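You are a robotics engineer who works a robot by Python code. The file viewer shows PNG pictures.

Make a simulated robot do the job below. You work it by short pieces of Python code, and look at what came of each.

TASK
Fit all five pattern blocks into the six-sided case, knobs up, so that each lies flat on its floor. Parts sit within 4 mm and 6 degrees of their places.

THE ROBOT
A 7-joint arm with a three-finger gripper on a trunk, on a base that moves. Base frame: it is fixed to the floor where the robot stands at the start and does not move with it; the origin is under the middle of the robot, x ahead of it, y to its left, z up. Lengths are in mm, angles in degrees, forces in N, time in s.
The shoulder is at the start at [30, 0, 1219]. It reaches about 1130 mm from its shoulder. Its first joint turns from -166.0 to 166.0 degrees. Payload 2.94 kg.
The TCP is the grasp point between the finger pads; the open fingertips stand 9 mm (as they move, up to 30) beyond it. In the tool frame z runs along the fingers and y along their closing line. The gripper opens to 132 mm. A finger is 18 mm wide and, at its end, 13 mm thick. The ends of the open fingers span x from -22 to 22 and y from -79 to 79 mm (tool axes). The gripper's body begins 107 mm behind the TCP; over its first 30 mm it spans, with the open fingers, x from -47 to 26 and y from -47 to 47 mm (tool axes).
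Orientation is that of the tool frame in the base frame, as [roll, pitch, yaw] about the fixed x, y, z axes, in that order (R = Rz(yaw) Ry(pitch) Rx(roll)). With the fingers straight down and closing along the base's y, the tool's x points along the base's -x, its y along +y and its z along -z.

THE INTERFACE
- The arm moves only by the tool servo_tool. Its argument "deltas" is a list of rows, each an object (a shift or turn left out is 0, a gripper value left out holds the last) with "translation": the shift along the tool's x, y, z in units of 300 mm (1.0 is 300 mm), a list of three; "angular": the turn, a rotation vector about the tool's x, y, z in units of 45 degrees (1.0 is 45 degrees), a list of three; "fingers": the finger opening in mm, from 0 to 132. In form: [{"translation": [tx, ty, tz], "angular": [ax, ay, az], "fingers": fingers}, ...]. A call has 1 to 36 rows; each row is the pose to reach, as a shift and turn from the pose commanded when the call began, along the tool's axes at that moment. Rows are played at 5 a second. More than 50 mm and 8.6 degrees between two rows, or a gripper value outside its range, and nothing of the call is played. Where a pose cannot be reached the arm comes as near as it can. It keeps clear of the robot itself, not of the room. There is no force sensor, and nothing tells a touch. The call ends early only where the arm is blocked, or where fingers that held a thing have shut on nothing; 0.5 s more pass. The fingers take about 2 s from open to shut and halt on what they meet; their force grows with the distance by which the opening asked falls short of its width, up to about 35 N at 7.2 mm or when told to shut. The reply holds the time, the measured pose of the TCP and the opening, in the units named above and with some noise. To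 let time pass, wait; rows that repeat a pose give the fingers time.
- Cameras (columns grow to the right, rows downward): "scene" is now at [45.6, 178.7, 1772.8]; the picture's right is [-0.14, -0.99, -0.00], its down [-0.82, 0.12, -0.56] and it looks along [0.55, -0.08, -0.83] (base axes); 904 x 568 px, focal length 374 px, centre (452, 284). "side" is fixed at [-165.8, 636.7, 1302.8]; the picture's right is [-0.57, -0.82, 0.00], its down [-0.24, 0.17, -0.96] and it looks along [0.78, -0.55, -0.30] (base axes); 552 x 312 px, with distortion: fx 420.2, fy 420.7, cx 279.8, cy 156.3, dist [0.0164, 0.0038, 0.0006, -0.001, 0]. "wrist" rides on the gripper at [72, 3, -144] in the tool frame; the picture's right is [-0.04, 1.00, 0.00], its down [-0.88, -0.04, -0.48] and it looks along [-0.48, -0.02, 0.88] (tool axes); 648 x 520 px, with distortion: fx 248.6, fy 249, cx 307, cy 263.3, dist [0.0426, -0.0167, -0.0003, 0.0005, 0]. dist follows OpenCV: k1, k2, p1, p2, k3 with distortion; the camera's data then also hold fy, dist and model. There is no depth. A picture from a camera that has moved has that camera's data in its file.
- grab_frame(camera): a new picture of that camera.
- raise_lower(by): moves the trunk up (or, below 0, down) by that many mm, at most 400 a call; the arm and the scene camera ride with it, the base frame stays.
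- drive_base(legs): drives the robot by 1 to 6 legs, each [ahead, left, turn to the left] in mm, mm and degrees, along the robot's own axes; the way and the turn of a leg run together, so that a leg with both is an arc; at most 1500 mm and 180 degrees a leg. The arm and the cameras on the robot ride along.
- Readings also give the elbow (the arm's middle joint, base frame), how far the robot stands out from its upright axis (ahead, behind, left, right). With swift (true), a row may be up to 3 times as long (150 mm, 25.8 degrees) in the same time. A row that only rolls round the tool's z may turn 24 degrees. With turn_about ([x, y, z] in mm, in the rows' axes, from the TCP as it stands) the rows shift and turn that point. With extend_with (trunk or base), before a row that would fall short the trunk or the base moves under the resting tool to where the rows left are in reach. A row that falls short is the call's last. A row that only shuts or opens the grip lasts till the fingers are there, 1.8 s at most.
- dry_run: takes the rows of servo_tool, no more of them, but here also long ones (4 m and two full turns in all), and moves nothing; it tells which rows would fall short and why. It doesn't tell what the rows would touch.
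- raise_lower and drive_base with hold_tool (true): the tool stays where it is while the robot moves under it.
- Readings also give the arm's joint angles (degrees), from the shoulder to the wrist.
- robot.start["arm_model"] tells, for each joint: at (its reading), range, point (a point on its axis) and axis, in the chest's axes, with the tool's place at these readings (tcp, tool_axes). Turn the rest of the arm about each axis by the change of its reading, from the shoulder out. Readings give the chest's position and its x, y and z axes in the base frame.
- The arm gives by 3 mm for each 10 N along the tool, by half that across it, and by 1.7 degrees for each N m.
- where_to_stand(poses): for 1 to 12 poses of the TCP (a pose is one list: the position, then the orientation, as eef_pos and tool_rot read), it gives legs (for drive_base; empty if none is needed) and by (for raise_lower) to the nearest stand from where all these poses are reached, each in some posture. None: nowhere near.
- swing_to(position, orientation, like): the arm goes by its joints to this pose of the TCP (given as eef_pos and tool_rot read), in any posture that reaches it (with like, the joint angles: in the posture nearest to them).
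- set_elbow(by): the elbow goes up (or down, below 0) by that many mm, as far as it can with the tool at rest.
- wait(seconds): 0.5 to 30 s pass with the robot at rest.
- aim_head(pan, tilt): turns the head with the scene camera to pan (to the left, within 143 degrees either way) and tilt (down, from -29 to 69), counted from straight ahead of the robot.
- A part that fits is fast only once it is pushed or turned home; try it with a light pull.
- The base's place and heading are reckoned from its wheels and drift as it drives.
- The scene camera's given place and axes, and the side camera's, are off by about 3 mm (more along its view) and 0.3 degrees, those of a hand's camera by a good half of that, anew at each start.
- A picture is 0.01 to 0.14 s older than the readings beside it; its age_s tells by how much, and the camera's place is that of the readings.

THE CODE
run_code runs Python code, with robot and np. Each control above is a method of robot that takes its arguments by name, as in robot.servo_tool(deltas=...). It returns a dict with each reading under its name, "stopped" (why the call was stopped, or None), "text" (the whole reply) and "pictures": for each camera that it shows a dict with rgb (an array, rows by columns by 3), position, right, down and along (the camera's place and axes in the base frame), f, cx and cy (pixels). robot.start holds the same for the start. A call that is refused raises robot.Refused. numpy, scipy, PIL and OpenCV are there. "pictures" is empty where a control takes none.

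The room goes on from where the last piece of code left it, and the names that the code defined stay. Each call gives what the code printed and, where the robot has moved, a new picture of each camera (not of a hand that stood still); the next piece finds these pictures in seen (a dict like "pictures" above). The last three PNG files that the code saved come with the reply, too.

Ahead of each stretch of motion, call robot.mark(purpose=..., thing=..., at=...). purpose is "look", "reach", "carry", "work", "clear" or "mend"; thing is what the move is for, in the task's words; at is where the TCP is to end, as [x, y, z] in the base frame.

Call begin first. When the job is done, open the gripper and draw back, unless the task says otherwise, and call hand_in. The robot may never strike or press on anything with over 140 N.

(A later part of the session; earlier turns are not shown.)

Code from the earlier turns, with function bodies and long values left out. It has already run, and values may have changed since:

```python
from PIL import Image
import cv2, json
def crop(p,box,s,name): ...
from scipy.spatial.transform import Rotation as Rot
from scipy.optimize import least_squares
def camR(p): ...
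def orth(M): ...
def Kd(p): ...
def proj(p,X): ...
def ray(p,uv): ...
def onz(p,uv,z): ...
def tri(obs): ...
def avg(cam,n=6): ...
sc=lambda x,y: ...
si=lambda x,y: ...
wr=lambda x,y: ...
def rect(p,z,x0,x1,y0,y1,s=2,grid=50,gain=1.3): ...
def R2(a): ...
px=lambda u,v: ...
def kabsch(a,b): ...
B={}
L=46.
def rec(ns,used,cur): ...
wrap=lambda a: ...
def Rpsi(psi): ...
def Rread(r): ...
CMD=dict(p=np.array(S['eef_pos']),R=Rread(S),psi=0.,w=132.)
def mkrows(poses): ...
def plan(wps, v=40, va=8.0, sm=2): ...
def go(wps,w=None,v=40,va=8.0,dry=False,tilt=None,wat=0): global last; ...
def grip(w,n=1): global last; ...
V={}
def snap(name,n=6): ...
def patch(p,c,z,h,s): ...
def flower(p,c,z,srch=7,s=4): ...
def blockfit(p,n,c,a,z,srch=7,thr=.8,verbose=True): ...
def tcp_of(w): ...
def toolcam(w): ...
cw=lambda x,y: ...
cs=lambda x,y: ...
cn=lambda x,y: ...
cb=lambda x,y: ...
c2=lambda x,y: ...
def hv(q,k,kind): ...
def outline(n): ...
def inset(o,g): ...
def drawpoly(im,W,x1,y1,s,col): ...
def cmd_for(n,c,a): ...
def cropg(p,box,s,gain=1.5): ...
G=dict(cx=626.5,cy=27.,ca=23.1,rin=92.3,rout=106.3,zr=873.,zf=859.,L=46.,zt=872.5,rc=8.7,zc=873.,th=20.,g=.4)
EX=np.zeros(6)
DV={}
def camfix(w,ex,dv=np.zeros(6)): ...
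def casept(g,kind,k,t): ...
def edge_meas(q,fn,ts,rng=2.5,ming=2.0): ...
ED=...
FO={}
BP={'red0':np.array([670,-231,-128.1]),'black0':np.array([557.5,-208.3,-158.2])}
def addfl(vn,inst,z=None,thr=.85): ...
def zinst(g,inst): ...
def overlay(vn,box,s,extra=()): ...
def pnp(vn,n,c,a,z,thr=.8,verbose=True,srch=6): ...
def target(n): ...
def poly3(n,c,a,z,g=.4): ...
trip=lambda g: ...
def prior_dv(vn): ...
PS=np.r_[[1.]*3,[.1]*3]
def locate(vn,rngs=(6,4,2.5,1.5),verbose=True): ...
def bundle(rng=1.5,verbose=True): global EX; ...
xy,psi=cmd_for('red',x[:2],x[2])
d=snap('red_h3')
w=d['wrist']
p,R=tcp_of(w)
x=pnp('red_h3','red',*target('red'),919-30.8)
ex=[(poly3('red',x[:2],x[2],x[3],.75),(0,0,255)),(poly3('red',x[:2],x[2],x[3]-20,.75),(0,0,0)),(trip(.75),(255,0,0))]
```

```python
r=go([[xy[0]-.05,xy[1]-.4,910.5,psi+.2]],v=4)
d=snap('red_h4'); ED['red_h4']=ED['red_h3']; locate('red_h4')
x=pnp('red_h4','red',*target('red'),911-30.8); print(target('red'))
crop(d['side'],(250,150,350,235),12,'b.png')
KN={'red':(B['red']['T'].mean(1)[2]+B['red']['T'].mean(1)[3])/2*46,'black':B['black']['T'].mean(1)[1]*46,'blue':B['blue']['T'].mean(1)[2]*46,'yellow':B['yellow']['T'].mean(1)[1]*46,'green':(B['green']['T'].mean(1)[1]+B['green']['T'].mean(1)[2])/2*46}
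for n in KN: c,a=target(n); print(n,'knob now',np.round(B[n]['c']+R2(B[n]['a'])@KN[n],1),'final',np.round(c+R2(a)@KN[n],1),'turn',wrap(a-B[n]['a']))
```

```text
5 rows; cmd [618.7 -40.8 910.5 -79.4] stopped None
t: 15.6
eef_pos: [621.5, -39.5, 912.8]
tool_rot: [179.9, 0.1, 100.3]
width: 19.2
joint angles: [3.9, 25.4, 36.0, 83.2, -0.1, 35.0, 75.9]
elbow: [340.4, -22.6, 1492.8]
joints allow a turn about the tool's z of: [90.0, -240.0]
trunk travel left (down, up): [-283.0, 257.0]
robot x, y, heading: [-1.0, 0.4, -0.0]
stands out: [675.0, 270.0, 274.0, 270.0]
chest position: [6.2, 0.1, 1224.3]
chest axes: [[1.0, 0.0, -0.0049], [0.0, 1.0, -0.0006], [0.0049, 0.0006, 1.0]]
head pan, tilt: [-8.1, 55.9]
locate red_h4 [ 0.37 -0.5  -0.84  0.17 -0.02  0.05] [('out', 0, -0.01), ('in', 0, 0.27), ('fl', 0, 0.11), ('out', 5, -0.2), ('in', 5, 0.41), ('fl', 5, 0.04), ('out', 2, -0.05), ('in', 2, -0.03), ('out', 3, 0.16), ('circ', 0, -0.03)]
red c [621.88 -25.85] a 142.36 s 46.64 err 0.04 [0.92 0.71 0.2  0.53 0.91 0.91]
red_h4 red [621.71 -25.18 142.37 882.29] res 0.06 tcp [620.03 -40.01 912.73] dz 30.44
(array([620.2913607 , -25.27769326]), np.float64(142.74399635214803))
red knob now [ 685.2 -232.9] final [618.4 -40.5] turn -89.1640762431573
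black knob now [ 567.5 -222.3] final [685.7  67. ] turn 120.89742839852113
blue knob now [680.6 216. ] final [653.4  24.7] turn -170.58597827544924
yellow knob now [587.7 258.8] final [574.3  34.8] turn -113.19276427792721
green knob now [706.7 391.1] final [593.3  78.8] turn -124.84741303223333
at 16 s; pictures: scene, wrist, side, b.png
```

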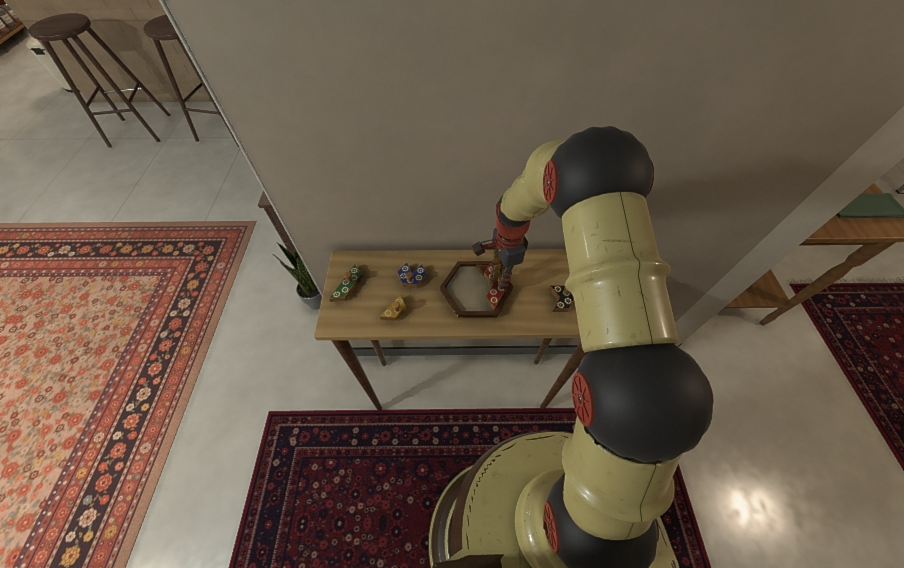

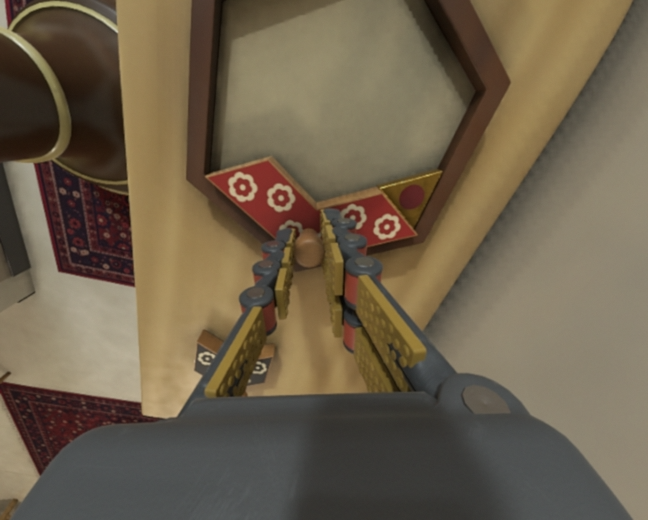

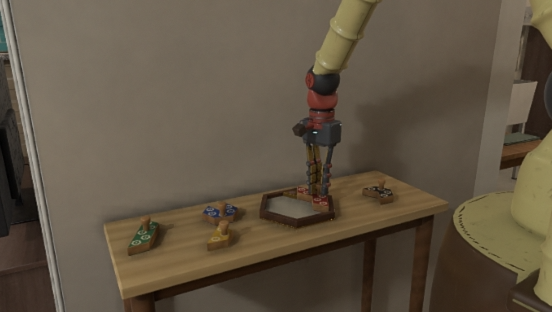

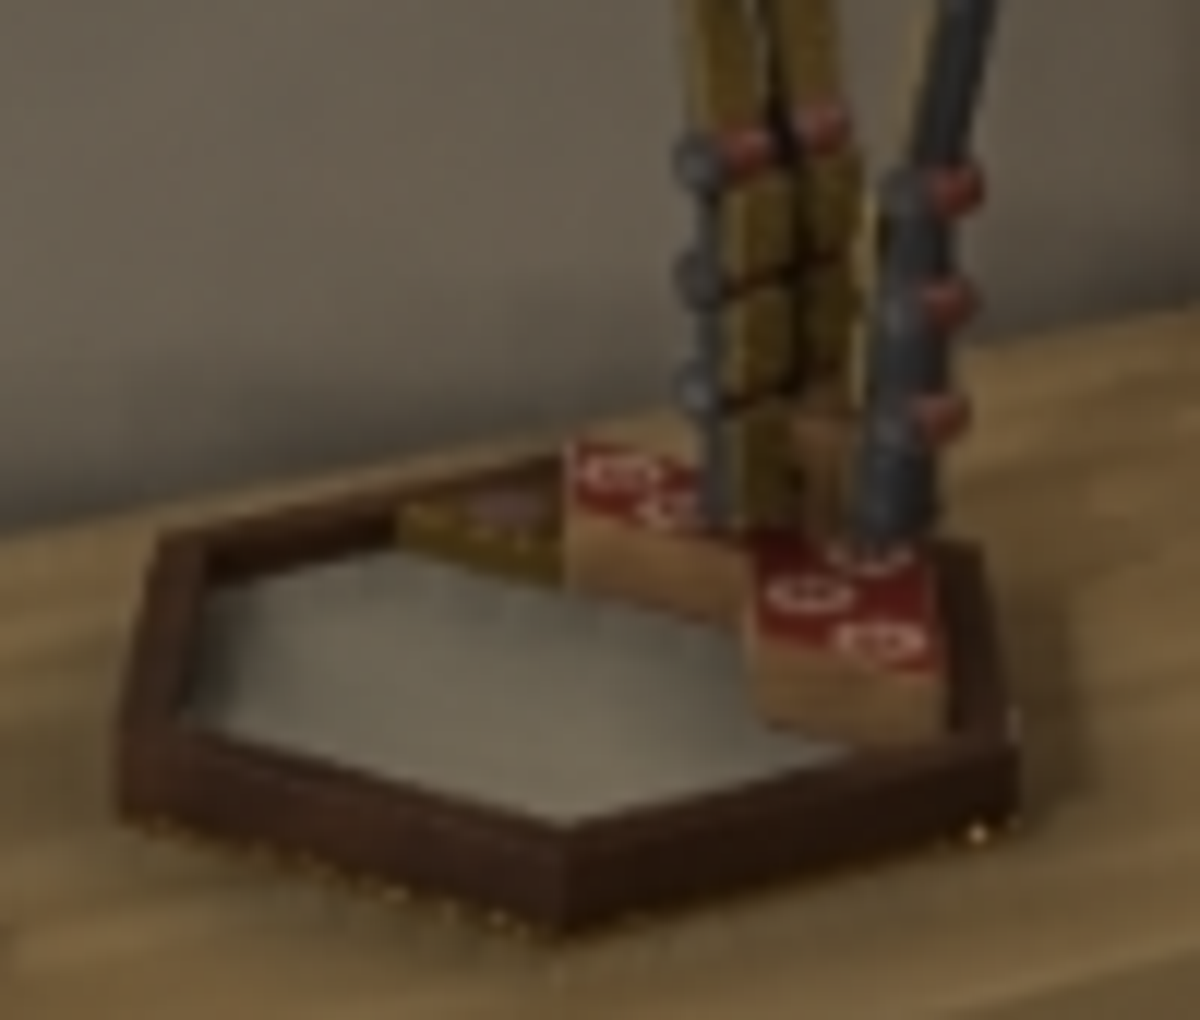

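```python
r=go([[618.4,-41.4,912.8,CMD['psi']+.2]],v=4)
d=snap('red_h5'); ED['red_h5']=ED['red_h3']; locate('red_h5')
x=pnp('red_h5','red',*target('red'),882.3); print(target('red'))
robot.mark(purpose='clear',thing='red pattern block',at=[618,-41,975])
grip(38)
d=snap('red_rel'); ED['red_rel']=ED['red_h3']; locate('red_rel')
x=pnp('red_rel','red',*target('red'),882.3,thr=.74)
Image.fromarray(overlay('red_rel',(180,0,520,280),4)).save('a.png')
```

```text
2 rows; cmd [618.4 -41.4 912.8 -79.2] stopped None
t: 16.4
eef_pos: [618.0, -40.0, 911.4]
tool_rot: [179.9, 0.2, 100.7]
width: 19.2
joint angles: [4.0, 25.1, 36.1, 83.6, -0.1, 34.8, 75.4]
elbow: [340.9, -20.6, 1492.7]
joints allow a turn about the tool's z of: [90.0, -240.0]
trunk travel left (down, up): [-283.0, 257.0]
robot x, y, heading: [-1.0, 0.4, -0.0]
stands out: [672.0, 270.0, 274.0, 270.0]
chest position: [6.7, 0.2, 1224.2]
chest axes: [[1.0, 0.0, -0.0054], [0.0, 1.0, -0.0006], [0.0054, 0.0006, 1.0]]
head pan, tilt: [-8.1, 55.9]
locate red_h5 [ 1.93 -0.24  0.13  0.05 -0.06  0.04] [('out', 0, 0.02), ('in', 0, 0.33), ('fl', 0, -0.14), ('out', 5, -0.21), ('in', 5, 0.33), ('fl', 5, 0.02), ('out', 2, -0.06), ('in', 2, -0.05), ('out', 3, 0.13), ('circ', 0, -0.04)]
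red c [619.3  -25.77] a 142.79 s 46.14 err 0.03 [0.93 0.72 0.21 0.53 0.91 0.92]
red_h5 red [619.28 -25.7  142.79 882.52] res 0.04 tcp [617.73 -40.5  912.96] dz 30.44
(array([620.2913607 , -25.27769326]), np.float64(142.74399635214803))
stopped None [618.2, -40.8, 913.8] [180.0, 0.2, 100.7] 38.5
locate red_rel [ 1.81 -0.36 -0.01  0.1  -0.07  0.03] [('out', 0, -0.06), ('in', 0, 0.21), ('fl', 0, 0.2), ('out', 5, -0.17), ('in', 5, 0.33), ('fl', 5, 0.09), ('out', 2, -0.01), ('in', 2, -0.03), ('out', 3, 0.1), ('circ', 0, -0.04)]
red c [619.61 -26.04] a 142.72 s 46.11 err 0.05 [0.86 0.53 0.67 0.75 0.92 0.92]
red_rel red [619.6  -26.01 142.73 882.4 ] res 0.07 tcp [617.77 -41.13 913.21] dz 30.81
at 17 s; pictures: scene, wrist, side, a.png
```

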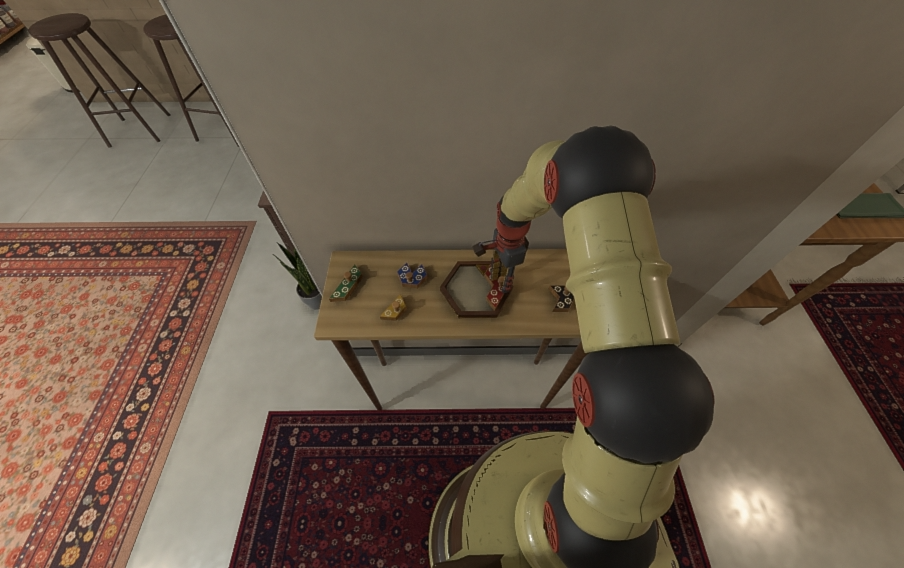

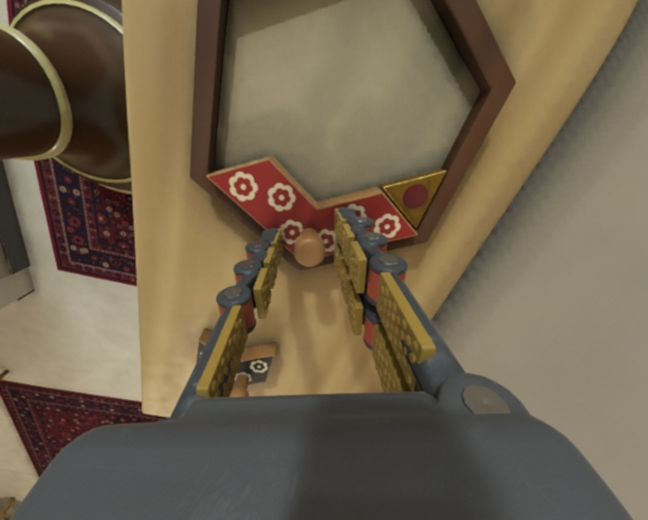

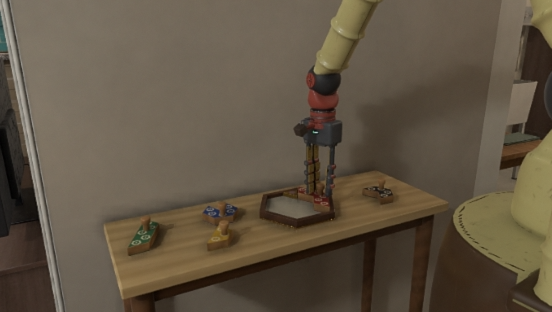

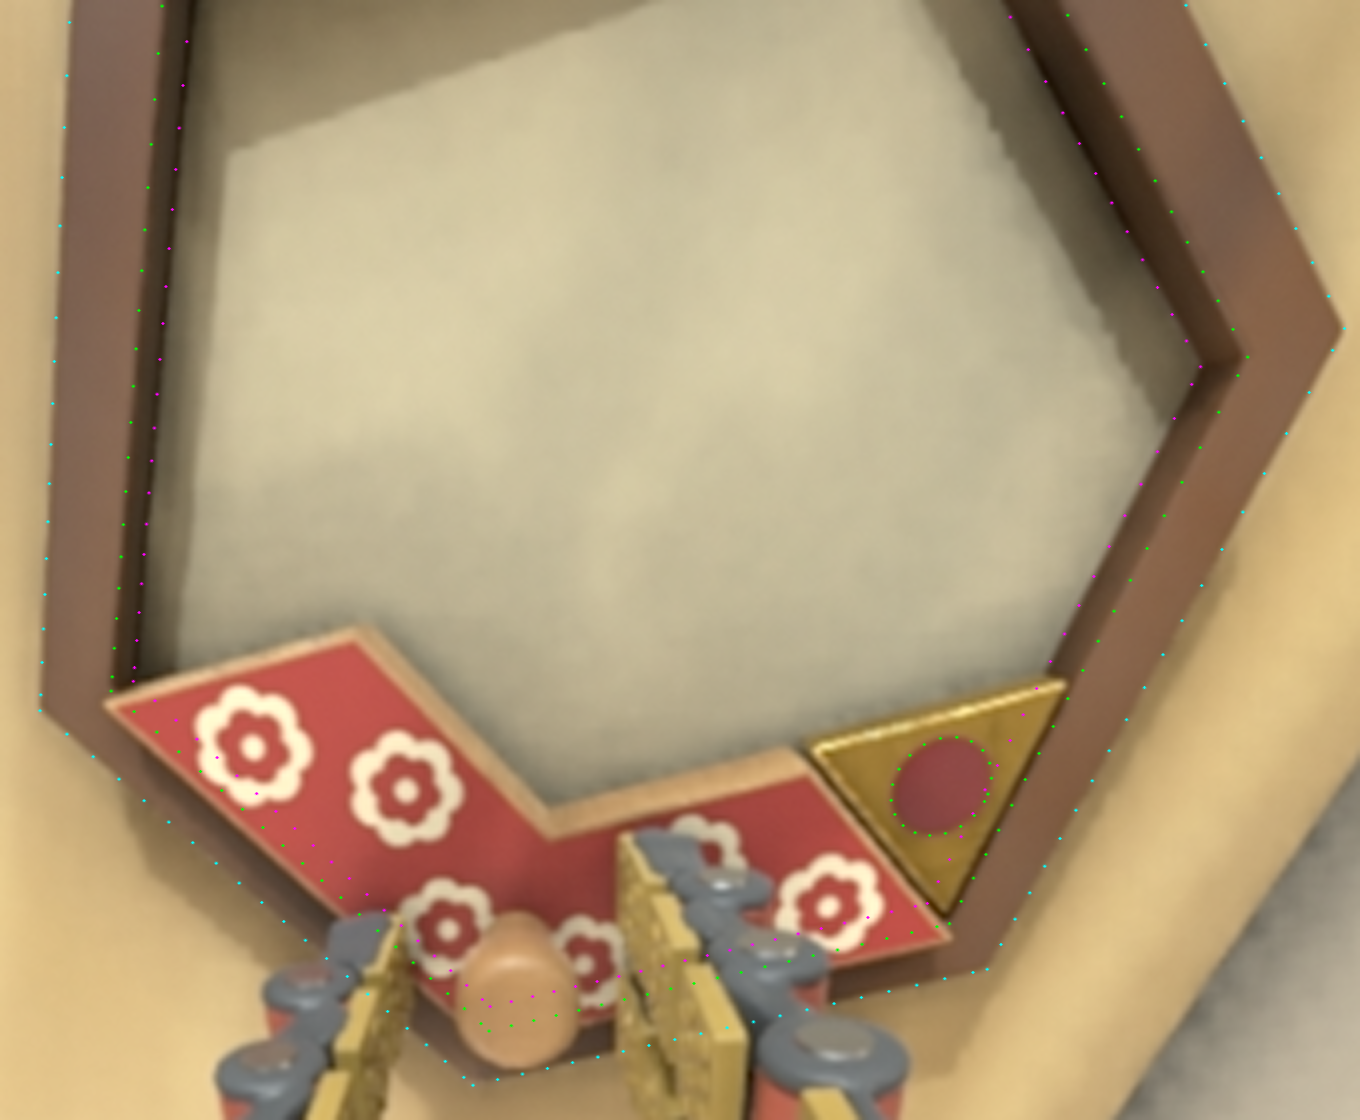

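```python
BP['red1']=x[:3].copy(); G['th']=21.2
def plan(wps,v=40,va=8.0,sm=2):
    Q=np.array([[*CMD['p'],CMD['psi']]]+[list(w) for w in wps],float)
    for _ in range(sm):
        if len(Q)<3: break
        N=[Q[0]]
        for i in range(1,len(Q)-1):
            for j in(i-1,i+1):
                d=Q[j]-Q[i]; N.append(Q[i]+d*min(.25,25/max(np.linalg.norm(d[:3]),1e-6)))
        Q=np.array(N+[Q[-1]])
    d=np.diff(Q,axis=0); c=np.maximum(np.linalg.norm(d[:,:3]*[1,1,1.4 if v>15 else 1],axis=1)/v,np.abs(d[:,3])/va); s=np.r_[0,np.cumsum(c)]
    n=1
    while True:
        k=np.arange(n)
        w=np.minimum(1,np.minimum((k+1)/3.,((n-k)/6.)**1.5 if v>15 else (n-k)/2.))
        if w.sum()>=s[-1]: break
        n+=1
    u=np.cumsum(w)/w.sum()*s[-1]
    return np.stack([np.interp(u,s,Q[:,j]) for j in range(4)],1)
k=BP['black0'][:2]+R2(BP['black0'][2])@KN['black']; print(k)
ps=-80
wp=[[*CMD['p'][:2],972,CMD['psi']],[k[0]+.4,k[1]+.3,965,ps],[k[0]+.4,k[1]+.3,903,ps]]
print(np.round(plan(wp)))
robot.mark(purpose='reach',thing='black pattern block',at=[float(k[0]),float(k[1]),903])
r=go(wp)
d=snap('black_pre'); DV['black_pre']=prior_dv('black_pre')
def knobcheck(vn,n,x):
    q=camfix(V[vn]['wrist'],EX,DV[vn]); k=x[:2]+R2(x[2])@KN[n]; print('knob',np.round(k,1),'in tool',np.round(q['Rt'].T@(np.r_[k,x[3]+28]-q['tcp']),2)); return k
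x=pnp('black_pre','black',BP['black0'][:2],BP['black0'][2],872.4,thr=.75); knobcheck('black_pre','black',x)
crop(d['wrist'],(190,130,440,330),5,'a.png')
```

```text
[ 570.36377881 -222.71109525]
[[ 618.  -41.  921.  -79.]
 [ 618.  -41.  939.  -79.]
 [ 616.  -51.  963.  -79.]
 [ 607.  -84.  970.  -79.]
 [ 598. -118.  969.  -80.]
 [ 589. -153.  968.  -80.]
 [ 580. -188.  965.  -80.]
 [ 572. -217.  952.  -80.]
 [ 571. -222.  933.  -80.]
 [ 571. -222.  919.  -80.]
 [ 571. -222.  910.  -80.]
 [ 571. -222.  905.  -80.]
 [ 571. -222.  903.  -80.]]
13 rows; cmd [ 570.8 -222.4  903.   -80. ] stopped None
t: 21.1
eef_pos: [570.4, -221.6, 901.4]
tool_rot: [179.9, -0.3, 100.2]
width: 38.5
joint angles: [22.5, 25.3, 36.8, 84.0, 0.7, 33.6, 56.8]
elbow: [317.9, -120.1, 1485.2]
joints allow a turn about the tool's z of: [110.0, -230.0]
trunk travel left (down, up): [-283.0, 257.0]
robot x, y, heading: [-1.0, 0.4, -0.0]
stands out: [633.0, 270.0, 272.0, 280.0]
chest position: [6.4, -1.8, 1223.2]
chest axes: [[1.0, 0.0, -0.0049], [0.0, 1.0, 0.0008], [0.0049, -0.0008, 1.0]]
head pan, tilt: [-8.1, 55.9]
black few [0.7  0.33 0.68 0.92]
Traceback (most recent call last):
  File "code22", line 30, in <module>
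    x=pnp('black_pre','black',BP['black0'][:2],BP['black0'][2],872.4,thr=.75); knobcheck('black_pre','black',x)
  File "code16", line 7, in pnp
    mm=B[n]['T'].mean(1)[o['ok']]*G['L']
                         ~^^^^^^
TypeError: 'NoneType' object is not subscriptable
at 21 s; pictures: scene, wrist, side
```

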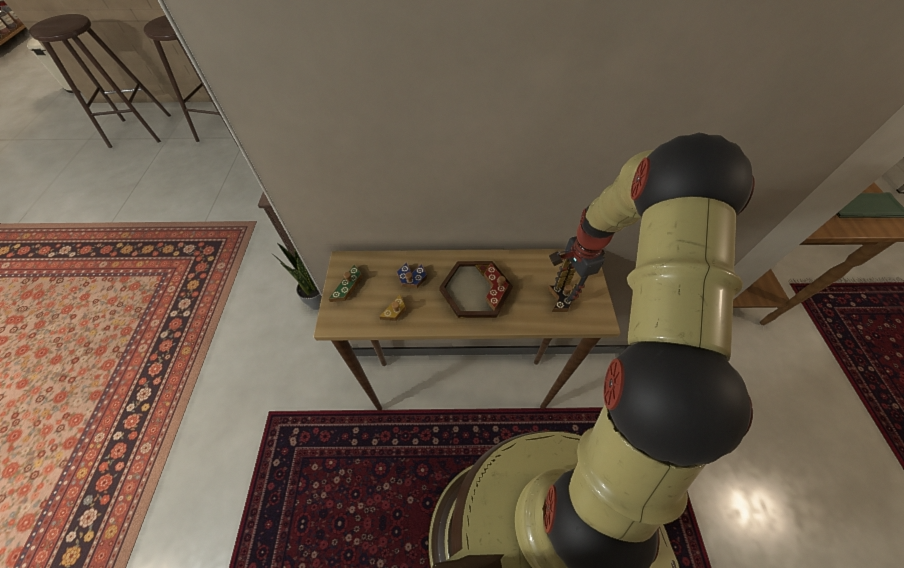

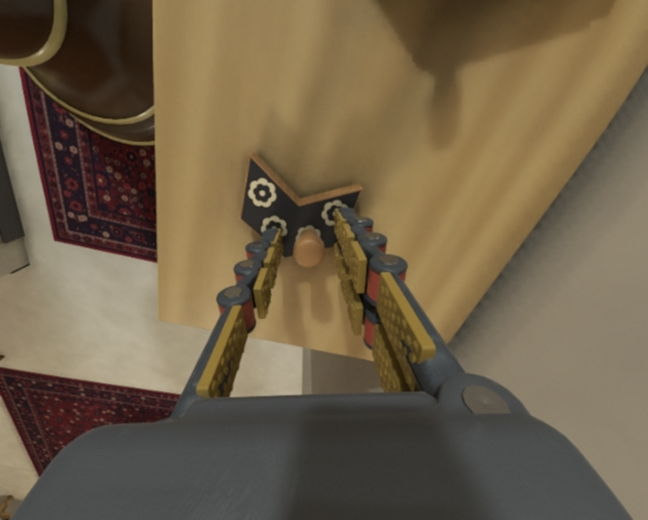

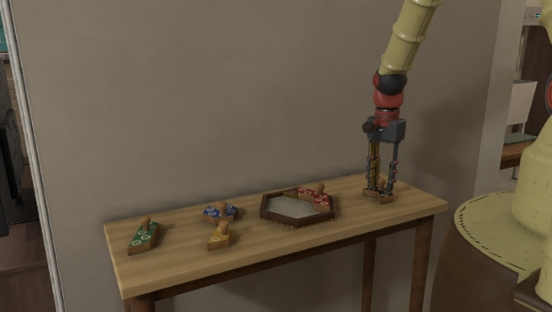

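```python
grip(12)
d=snap('black_grip'); DV['black_grip']=prior_dv('black_grip')
def mkmask(polys):
    m=np.ones((520,648),np.uint8)
    for p_ in polys: cv2.fillPoly(m,[np.int32(p_)],0)
    return cv2.erode(m,np.ones((3,3),np.uint8)).astype(np.float32)
body=[(0,520),(0,490),(80,420),(180,392),(440,372),(500,372),(560,420),(648,520)]
knobp=cv2.ellipse2Poly((309,248),(17,21),0,0,360,15)
MASK={19:mkmask([body,knobp,[(296,227),(280,227),(275,234),(275,240),(260,243),(260,258),(250,265),(250,283),(238,295),(238,312),(178,415),(245,400),(292,320),(297,270)],
 [(319,208),(338,208),(342,216),(357,219),(358,233),(368,238),(368,253),(384,263),(384,283),(450,376),(370,398),(328,330),(321,270)]]),
38:mkmask([body,knobp,[(283,228),(265,228),(261,240),(245,244),(245,259),(233,265),(233,283),(215,295),(215,315),(170,415),(235,400),(270,320),(285,250)],
 [(333,207),(354,207),(357,214),(373,219),(374,231),(388,238),(388,252),(408,262),(408,283),(466,376),(390,398),(348,330),(333,260)]])}
def getmask(vn):
    w_=V[vn]['r']['width']; return MASK[19] if w_<25 else MASK[38] if w_<42 else None
def flower(p,c,z,srch=7,s=4):
    dist=np.linalg.norm(np.r_[c,z]-p['position']); sig=max(.6,.8*dist/p['f'])
    g=np.arange(-11*s,11*s+1)/s; rr=np.hypot(g[:,None],g[None,:])
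    T=(((rr>5.6)&(rr<9.6))|(rr<2.)).astype(np.float32); T=cv2.GaussianBlur(T,(0,0),sig*s)
    M=(rr<=11).astype(np.float32)*np.where(rr<3.8,4,1).astype(np.float32)
    I=patch(p,c,z,11+srch,s); I=(I[...,1]*.3+I[...,2]*.7); I=I-I.mean()
    mk=p.get('mask'); mk=np.ones(p['rgb'].shape[:2],np.float32) if mk is None else mk
    Wt=(patch(dict(p,rgb=mk),c,z,11+srch,s)>.95).astype(np.float32)
    co=lambda a,b:cv2.matchTemplate(a.astype(np.float32),b.astype(np.float32),cv2.TM_CCORR).astype(float)
    n=co(Wt,M)+1e-6; si=co(Wt*I,M); sii=co(Wt*I*I,M); st=co(Wt,M*T); stt=co(Wt,M*T*T); sit=co(Wt*I,M*T)
    m=(sit-si*st/n)/np.sqrt(np.maximum((sii-si*si/n)*(stt-st*st/n),1e-6)); m[n<.45*M.sum()]=0
    i,j=np.unravel_index(m.argmax(),m.shape)
    if not(0<i<m.shape[0]-1 and 0<j<m.shape[1]-1) or min(m[i-1,j],m[i+1,j],m[i,j-1],m[i,j+1])<=0: return np.array(c),0
    di=.5*(m[i-1,j]-m[i+1,j])/(m[i-1,j]-2*m[i,j]+m[i+1,j]); dj=.5*(m[i,j-1]-m[i,j+1])/(m[i,j-1]-2*m[i,j]+m[i,j+1])
    return np.array(c)+(np.array([i+di,j+dj])/s-srch),float(m[i,j])
for vn in V: V[vn]['wrist']['mask']=getmask(vn)
_snap=snap
def snap(name,n=6):
    d=_snap(name,n); d['wrist']['mask']=getmask(name); DV[name]=prior_dv(name); return d
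x=pnp('red_rel','red',*target('red'),882.3)
x=pnp('black_pre','black',BP['black0'][:2],BP['black0'][2],872.4); knobcheck('black_pre','black',x)
x=pnp('black_grip','black',BP['black0'][:2],BP['black0'][2],872.4); knobcheck('black_grip','black',x)
ex=[(poly3('black',x[:2],x[2],x[3],.75),(0,0,255)),(poly3('black',x[:2],x[2],x[3]-20,.75),(255,0,0))]
Image.fromarray(overlay('black_grip',(220,135,400,290),8,ex)).save('a.png')
```

```text
stopped None [570.3, -219.2, 902.5] [-179.9, 0.1, 100.2] 19.6
red c [619.61 -26.11] a 142.67 s 46.09 err 0.03 [0.94 0.   0.   0.94 0.93 0.94]
red_rel red [619.61 -26.09 142.67 882.34] res 0.04 tcp [617.77 -41.13 913.21] dz 30.86
black few [0.   0.   0.   0.93]
Traceback (most recent call last):
  File "code23", line 36, in <module>
    x=pnp('black_pre','black',BP['black0'][:2],BP['black0'][2],872.4); knobcheck('black_pre','black',x)
  File "code16", line 7, in pnp
    mm=B[n]['T'].mean(1)[o['ok']]*G['L']
                         ~^^^^^^
TypeError: 'NoneType' object is not subscriptable
at 23 s; pictures: scene, wrist, side
```

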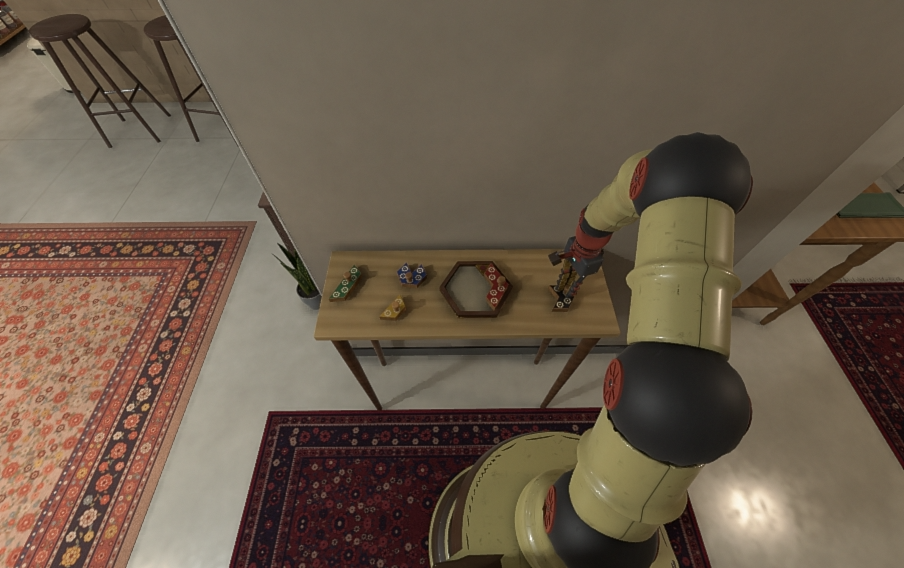

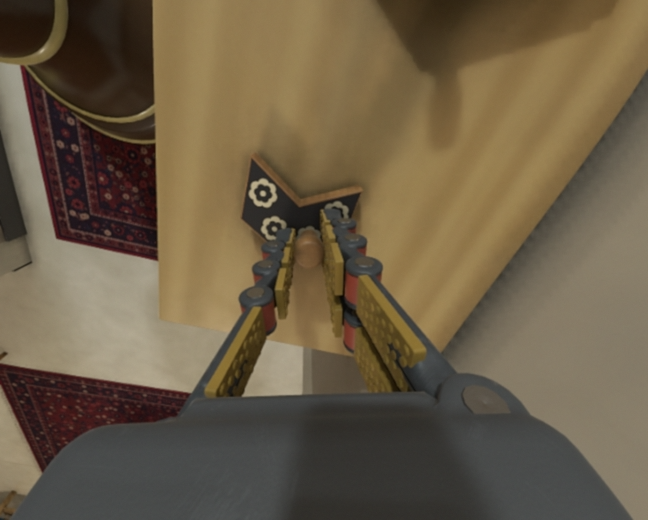

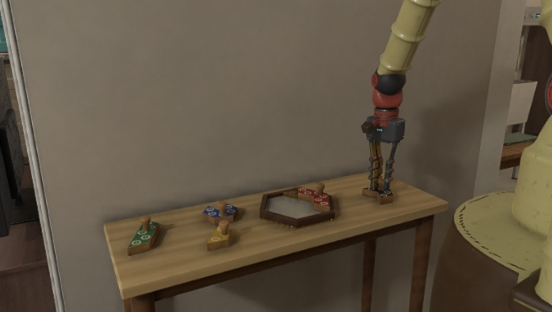

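```python
def flower2(p,c,z,T,srch=3,s=4,minf=.25):
    g=np.arange(-11*s,11*s+1)/s; rr=np.hypot(g[:,None],g[None,:]); M=(rr<=10.7).astype(np.float32)
    I=patch(p,c,z,11+srch,s); I=(I[...,1]*.3+I[...,2]*.7); I=I-I.mean()
    mk=p.get('mask'); mk=np.ones(p['rgb'].shape[:2],np.float32) if mk is None else mk
    Wt=(patch(dict(p,rgb=mk),c,z,11+srch,s)>.95).astype(np.float32)
    co=lambda a,b:cv2.matchTemplate(a.astype(np.float32),b.astype(np.float32),cv2.TM_CCORR).astype(float)
    n=co(Wt,M)+1e-6; si=co(Wt*I,M); sii=co(Wt*I*I,M); st=co(Wt,M*T); stt=co(Wt,M*T*T); sit=co(Wt*I,M*T)
    m=(sit-si*st/n)/np.sqrt(np.maximum((sii-si*si/n)*(stt-st*st/n),1e-6)); m[n<minf*M.sum()]=0
    i,j=np.unravel_index(m.argmax(),m.shape)
    if not(0<i<m.shape[0]-1 and 0<j<m.shape[1]-1) or min(m[i-1,j],m[i+1,j],m[i,j-1],m[i,j+1])<=0: return np.array(c),0,0
    di=.5*(m[i-1,j]-m[i+1,j])/(m[i-1,j]-2*m[i,j]+m[i+1,j]); dj=.5*(m[i,j-1]-m[i,j+1])/(m[i,j-1]-2*m[i,j]+m[i,j+1])
    return np.array(c)+(np.array([i+di,j+dj])/s-srch),float(m[i,j]),n[i,j]/M.sum()
def blockfit(p,n,c,a,z,srch=7,thr=.9,verbose=True):
    m=B[n]['T'].mean(1); pr=np.array(c)+m@R2(a).T*L
    res=[flower(p,q,z,srch) for q in pr]
    mk=p.get('mask'); mk=np.ones(p['rgb'].shape[:2],np.float32) if mk is None else mk
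    vis=[np.mean(patch(dict(p,rgb=mk),q,z,9,1)>.9) for q,_ in res]
    b=int(np.argmax([s_*v_ for (q,s_),v_ in zip(res,vis)]))
    if res[b][1]<.7:
        if verbose: print(n,'none',np.round([x[1] for x in res],2))
        return None
    T=patch(p,res[b][0],z,11,4); T=T[...,1]*.3+T[...,2]*.7; T=(T-T.mean())/T.std()
    res=[flower2(p,q+res[b][0]-pr[b],z,T,4) for q in pr]
    ok=[i for i,x in enumerate(res) if x[1]>max(thr,.9)]
    if len(ok)<2:
        if verbose: print(n,'few',np.round([x[1] for x in res],2))
        return None
    f=np.array([res[i][0] for i in ok]); a2,s=kabsch(m[ok],f); c2=f.mean(0)-R2(a2)@m[ok].mean(0)*s
    e=np.abs(c2+m[ok]@R2(a2).T*s-f).max()
    if verbose: print(n,'c',np.round(c2,2),'a %.2f s %.2f err %.2f'%(a2,s,e),np.round([x[1] for x in res],2),np.round([x[2] for x in res],2))
    return dict(c=c2,a=a2,s=s,ok=ok,uv=proj(p,np.c_[f,np.full(len(f),z)]),wt=np.array([res[i][2] for i in ok]))
GI=1.9
def pnp(vn,n,c,a,z,thr=.9,verbose=True,srch=6,zs=.5):
    q=camfix(V[vn]['wrist'],EX,DV.get(vn,np.zeros(6)))
    o=blockfit(q,n,c,a,z,thr=thr,verbose=verbose,srch=srch)
    mm=B[n]['T'].mean(1)[o['ok']]*G['L']; x=np.array([*o['c'],o['a'],z,GI]); M=[]
    def ept(x,i,t): P_=poly3(n,x[:2],x[2],x[3],x[4]); return P_[i-1]+(P_[i]-P_[i-1])*t[:,None]
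    def res(x,parts=False):
        r=[((proj(q,np.c_[x[:2]+mm@R2(x[2]).T,np.full(len(mm),x[3])])-o['uv'])*o['wt'][:,None]).ravel()/.08]
        r+=[np.sum((proj(q,ept(x,i,m[:,0]))-m[:,1:3])*m[:,3:5],1)/.5 for i,m in M]
        return r if parts else np.concatenate(r+[[(x[3]-z)/zs,(x[4]-GI)/.3]])
    for it in range(3):
        x=least_squares(res,x,loss='soft_l1').x
        if it==2 or n=='yellow': break
        M=[]
        for i in range(len(B[n]['o'])):
            m=edge_meas(q,lambda t:ept(x,i,t),np.linspace(.1,.9,9),1.2,6)
            if len(m) and q.get('mask') is not None: m=m[q['mask'][np.int32(m[:,2]+.5),np.int32(m[:,1]+.5)]>.5]
            if len(m)>1: M.append((i,m))
    if verbose:
        rr=res(x,True); print(vn,n,np.round(x,2),'res',np.round(np.abs(rr[0]).max()*.08,2),[round(float(np.median(r_))*.5,2) for r_ in rr[1:]],'tcp',np.round(q['tcp'],2),'dz',round(q['tcp'][2]-x[3],2))
    return x
x=pnp('red_rel','red',*target('red'),882.3)
x=pnp('black_pre','black',BP['black0'][:2],BP['black0'][2],872.4); knobcheck('black_pre','black',x)
x=pnp('black_grip','black',BP['black0'][:2],BP['black0'][2],872.4); knobcheck('black_grip','black',x)
ex=[(poly3('black',x[:2],x[2],x[3],.75),(0,0,255)),(poly3('black',x[:2],x[2],x[3]-20,.75),(255,0,0))]
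Image.fromarray(overlay('black_grip',(220,135,400,290),8,ex)).save('a.png')
```

```text
red c [619.6  -26.12] a 142.67 s 46.08 err 0.03 [0.99 0.   0.   0.98 0.99 1.  ] [0.78 0.   0.   0.5  1.   1.  ]
red_rel red [619.58 -26.11 142.67 882.27   1.63] res 0.03 [0.37, -0.2, 0.02, -0.05] tcp [617.77 -41.13 913.21] dz 30.94
black c [ 558.18 -208.54] a -158.17 s 45.80 err 0.08 [0.98 0.   0.97 1.  ] [0.47 0.   0.46 1.  ]
black_pre black [ 558.23 -208.89 -158.08  871.22    1.75] res 0.11 [0.14, -0.18, 0.03, 0.11, 0.07, -0.13] tcp [ 570.14 -221.25  902.32] dz 31.09
knob [ 569.8 -222.1] in tool [-0.83 -0.54  3.09]
black c [ 558.61 -208.56] a -158.97 s 45.99 err 0.00 [0.   0.   0.97 1.  ] [0.   0.   0.64 1.  ]
black_grip black [ 558.7  -208.49 -158.58  872.11    1.79] res 0.14 [-0.01, -0.09, -0.05, 0.06, 0.02] tcp [ 570.4  -220.22  903.29] dz 31.18
knob [ 570.1 -221.8] in tool [-1.54 -0.56  3.18]
at 23 s; pictures: a.png
```

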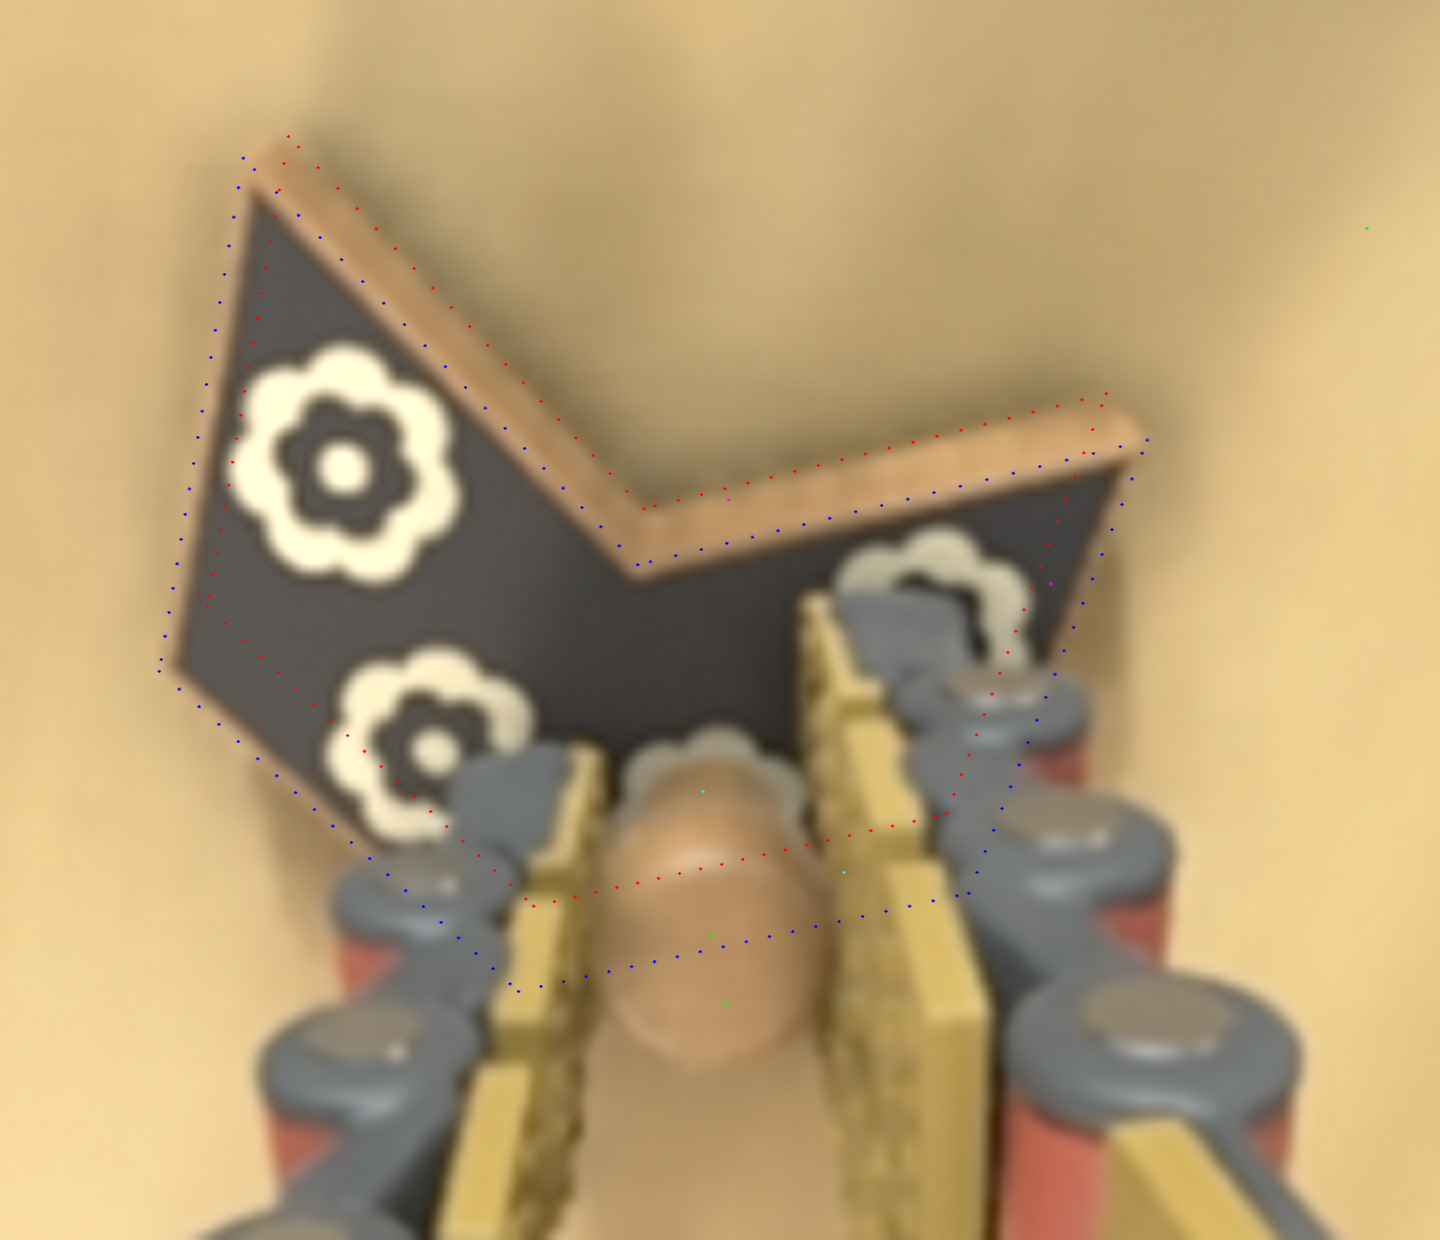

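```python
GI=1.75
def inhand(vn,x):
    q=camfix(V[vn]['wrist'],EX,DV[vn]); psi=np.degrees(np.arctan2(-q['Rt'][1,0],-q['Rt'][0,0]))
    return dict(c=q['Rt'].T@(np.r_[x[:2],x[3]]-q['tcp']),a=wrap(x[2]-psi))
def tcp_for(n,ih,off=(0,0)):
    tc,ta=target(n); psi=wrap(ta-ih['a']); return tc+np.array(off)-(Rpsi(psi)@ih['c'])[:2],psi-.2
IH=inhand('black_grip',x); print(IH)
xy,psi=tcp_for('black',IH); print(xy,psi)
wp=[[*CMD['p'][:2],982,CMD['psi']],[*xy,982,psi],[*xy,937,psi]]
go(wp,dry=True,v=34)
robot.mark(purpose='carry',thing='black pattern block',at=[*map(float,xy),913])
r=go(wp,v=34)
d=snap('black_h')
Image.fromarray(overlay('black_h',(140,0,480,300),5)).save('a.png')
```

```text
{'c': array([13.62750365, -9.37253032, 31.19829631]), 'a': np.float64(-78.84252423541653)}
[684.16697739  66.36707956] 41.38652058756456
23 every row is in reach
23 rows; cmd [684.2  66.4 937.   41.4] stopped None
t: 28.3
eef_pos: [683.2, 66.8, 936.5]
tool_rot: [-179.8, 0.0, -138.7]
width: 19.6
joint angles: [-5.8, 31.8, 30.7, 74.0, -0.2, 43.1, -35.4]
elbow: [366.2, 32.9, 1478.1]
joints allow a turn about the tool's z of: [200.0, -130.0]
trunk travel left (down, up): [-283.0, 257.0]
robot x, y, heading: [-1.0, 0.4, -0.0]
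stands out: [740.0, 270.0, 276.0, 270.0]
chest position: [7.6, 1.5, 1222.2]
chest axes: [[1.0, 0.0, -0.0058], [0.0, 1.0, -0.0013], [0.0058, 0.0013, 1.0]]
head pan, tilt: [-8.1, 55.9]
at 28 s; pictures: scene, wrist, side, a.png
```

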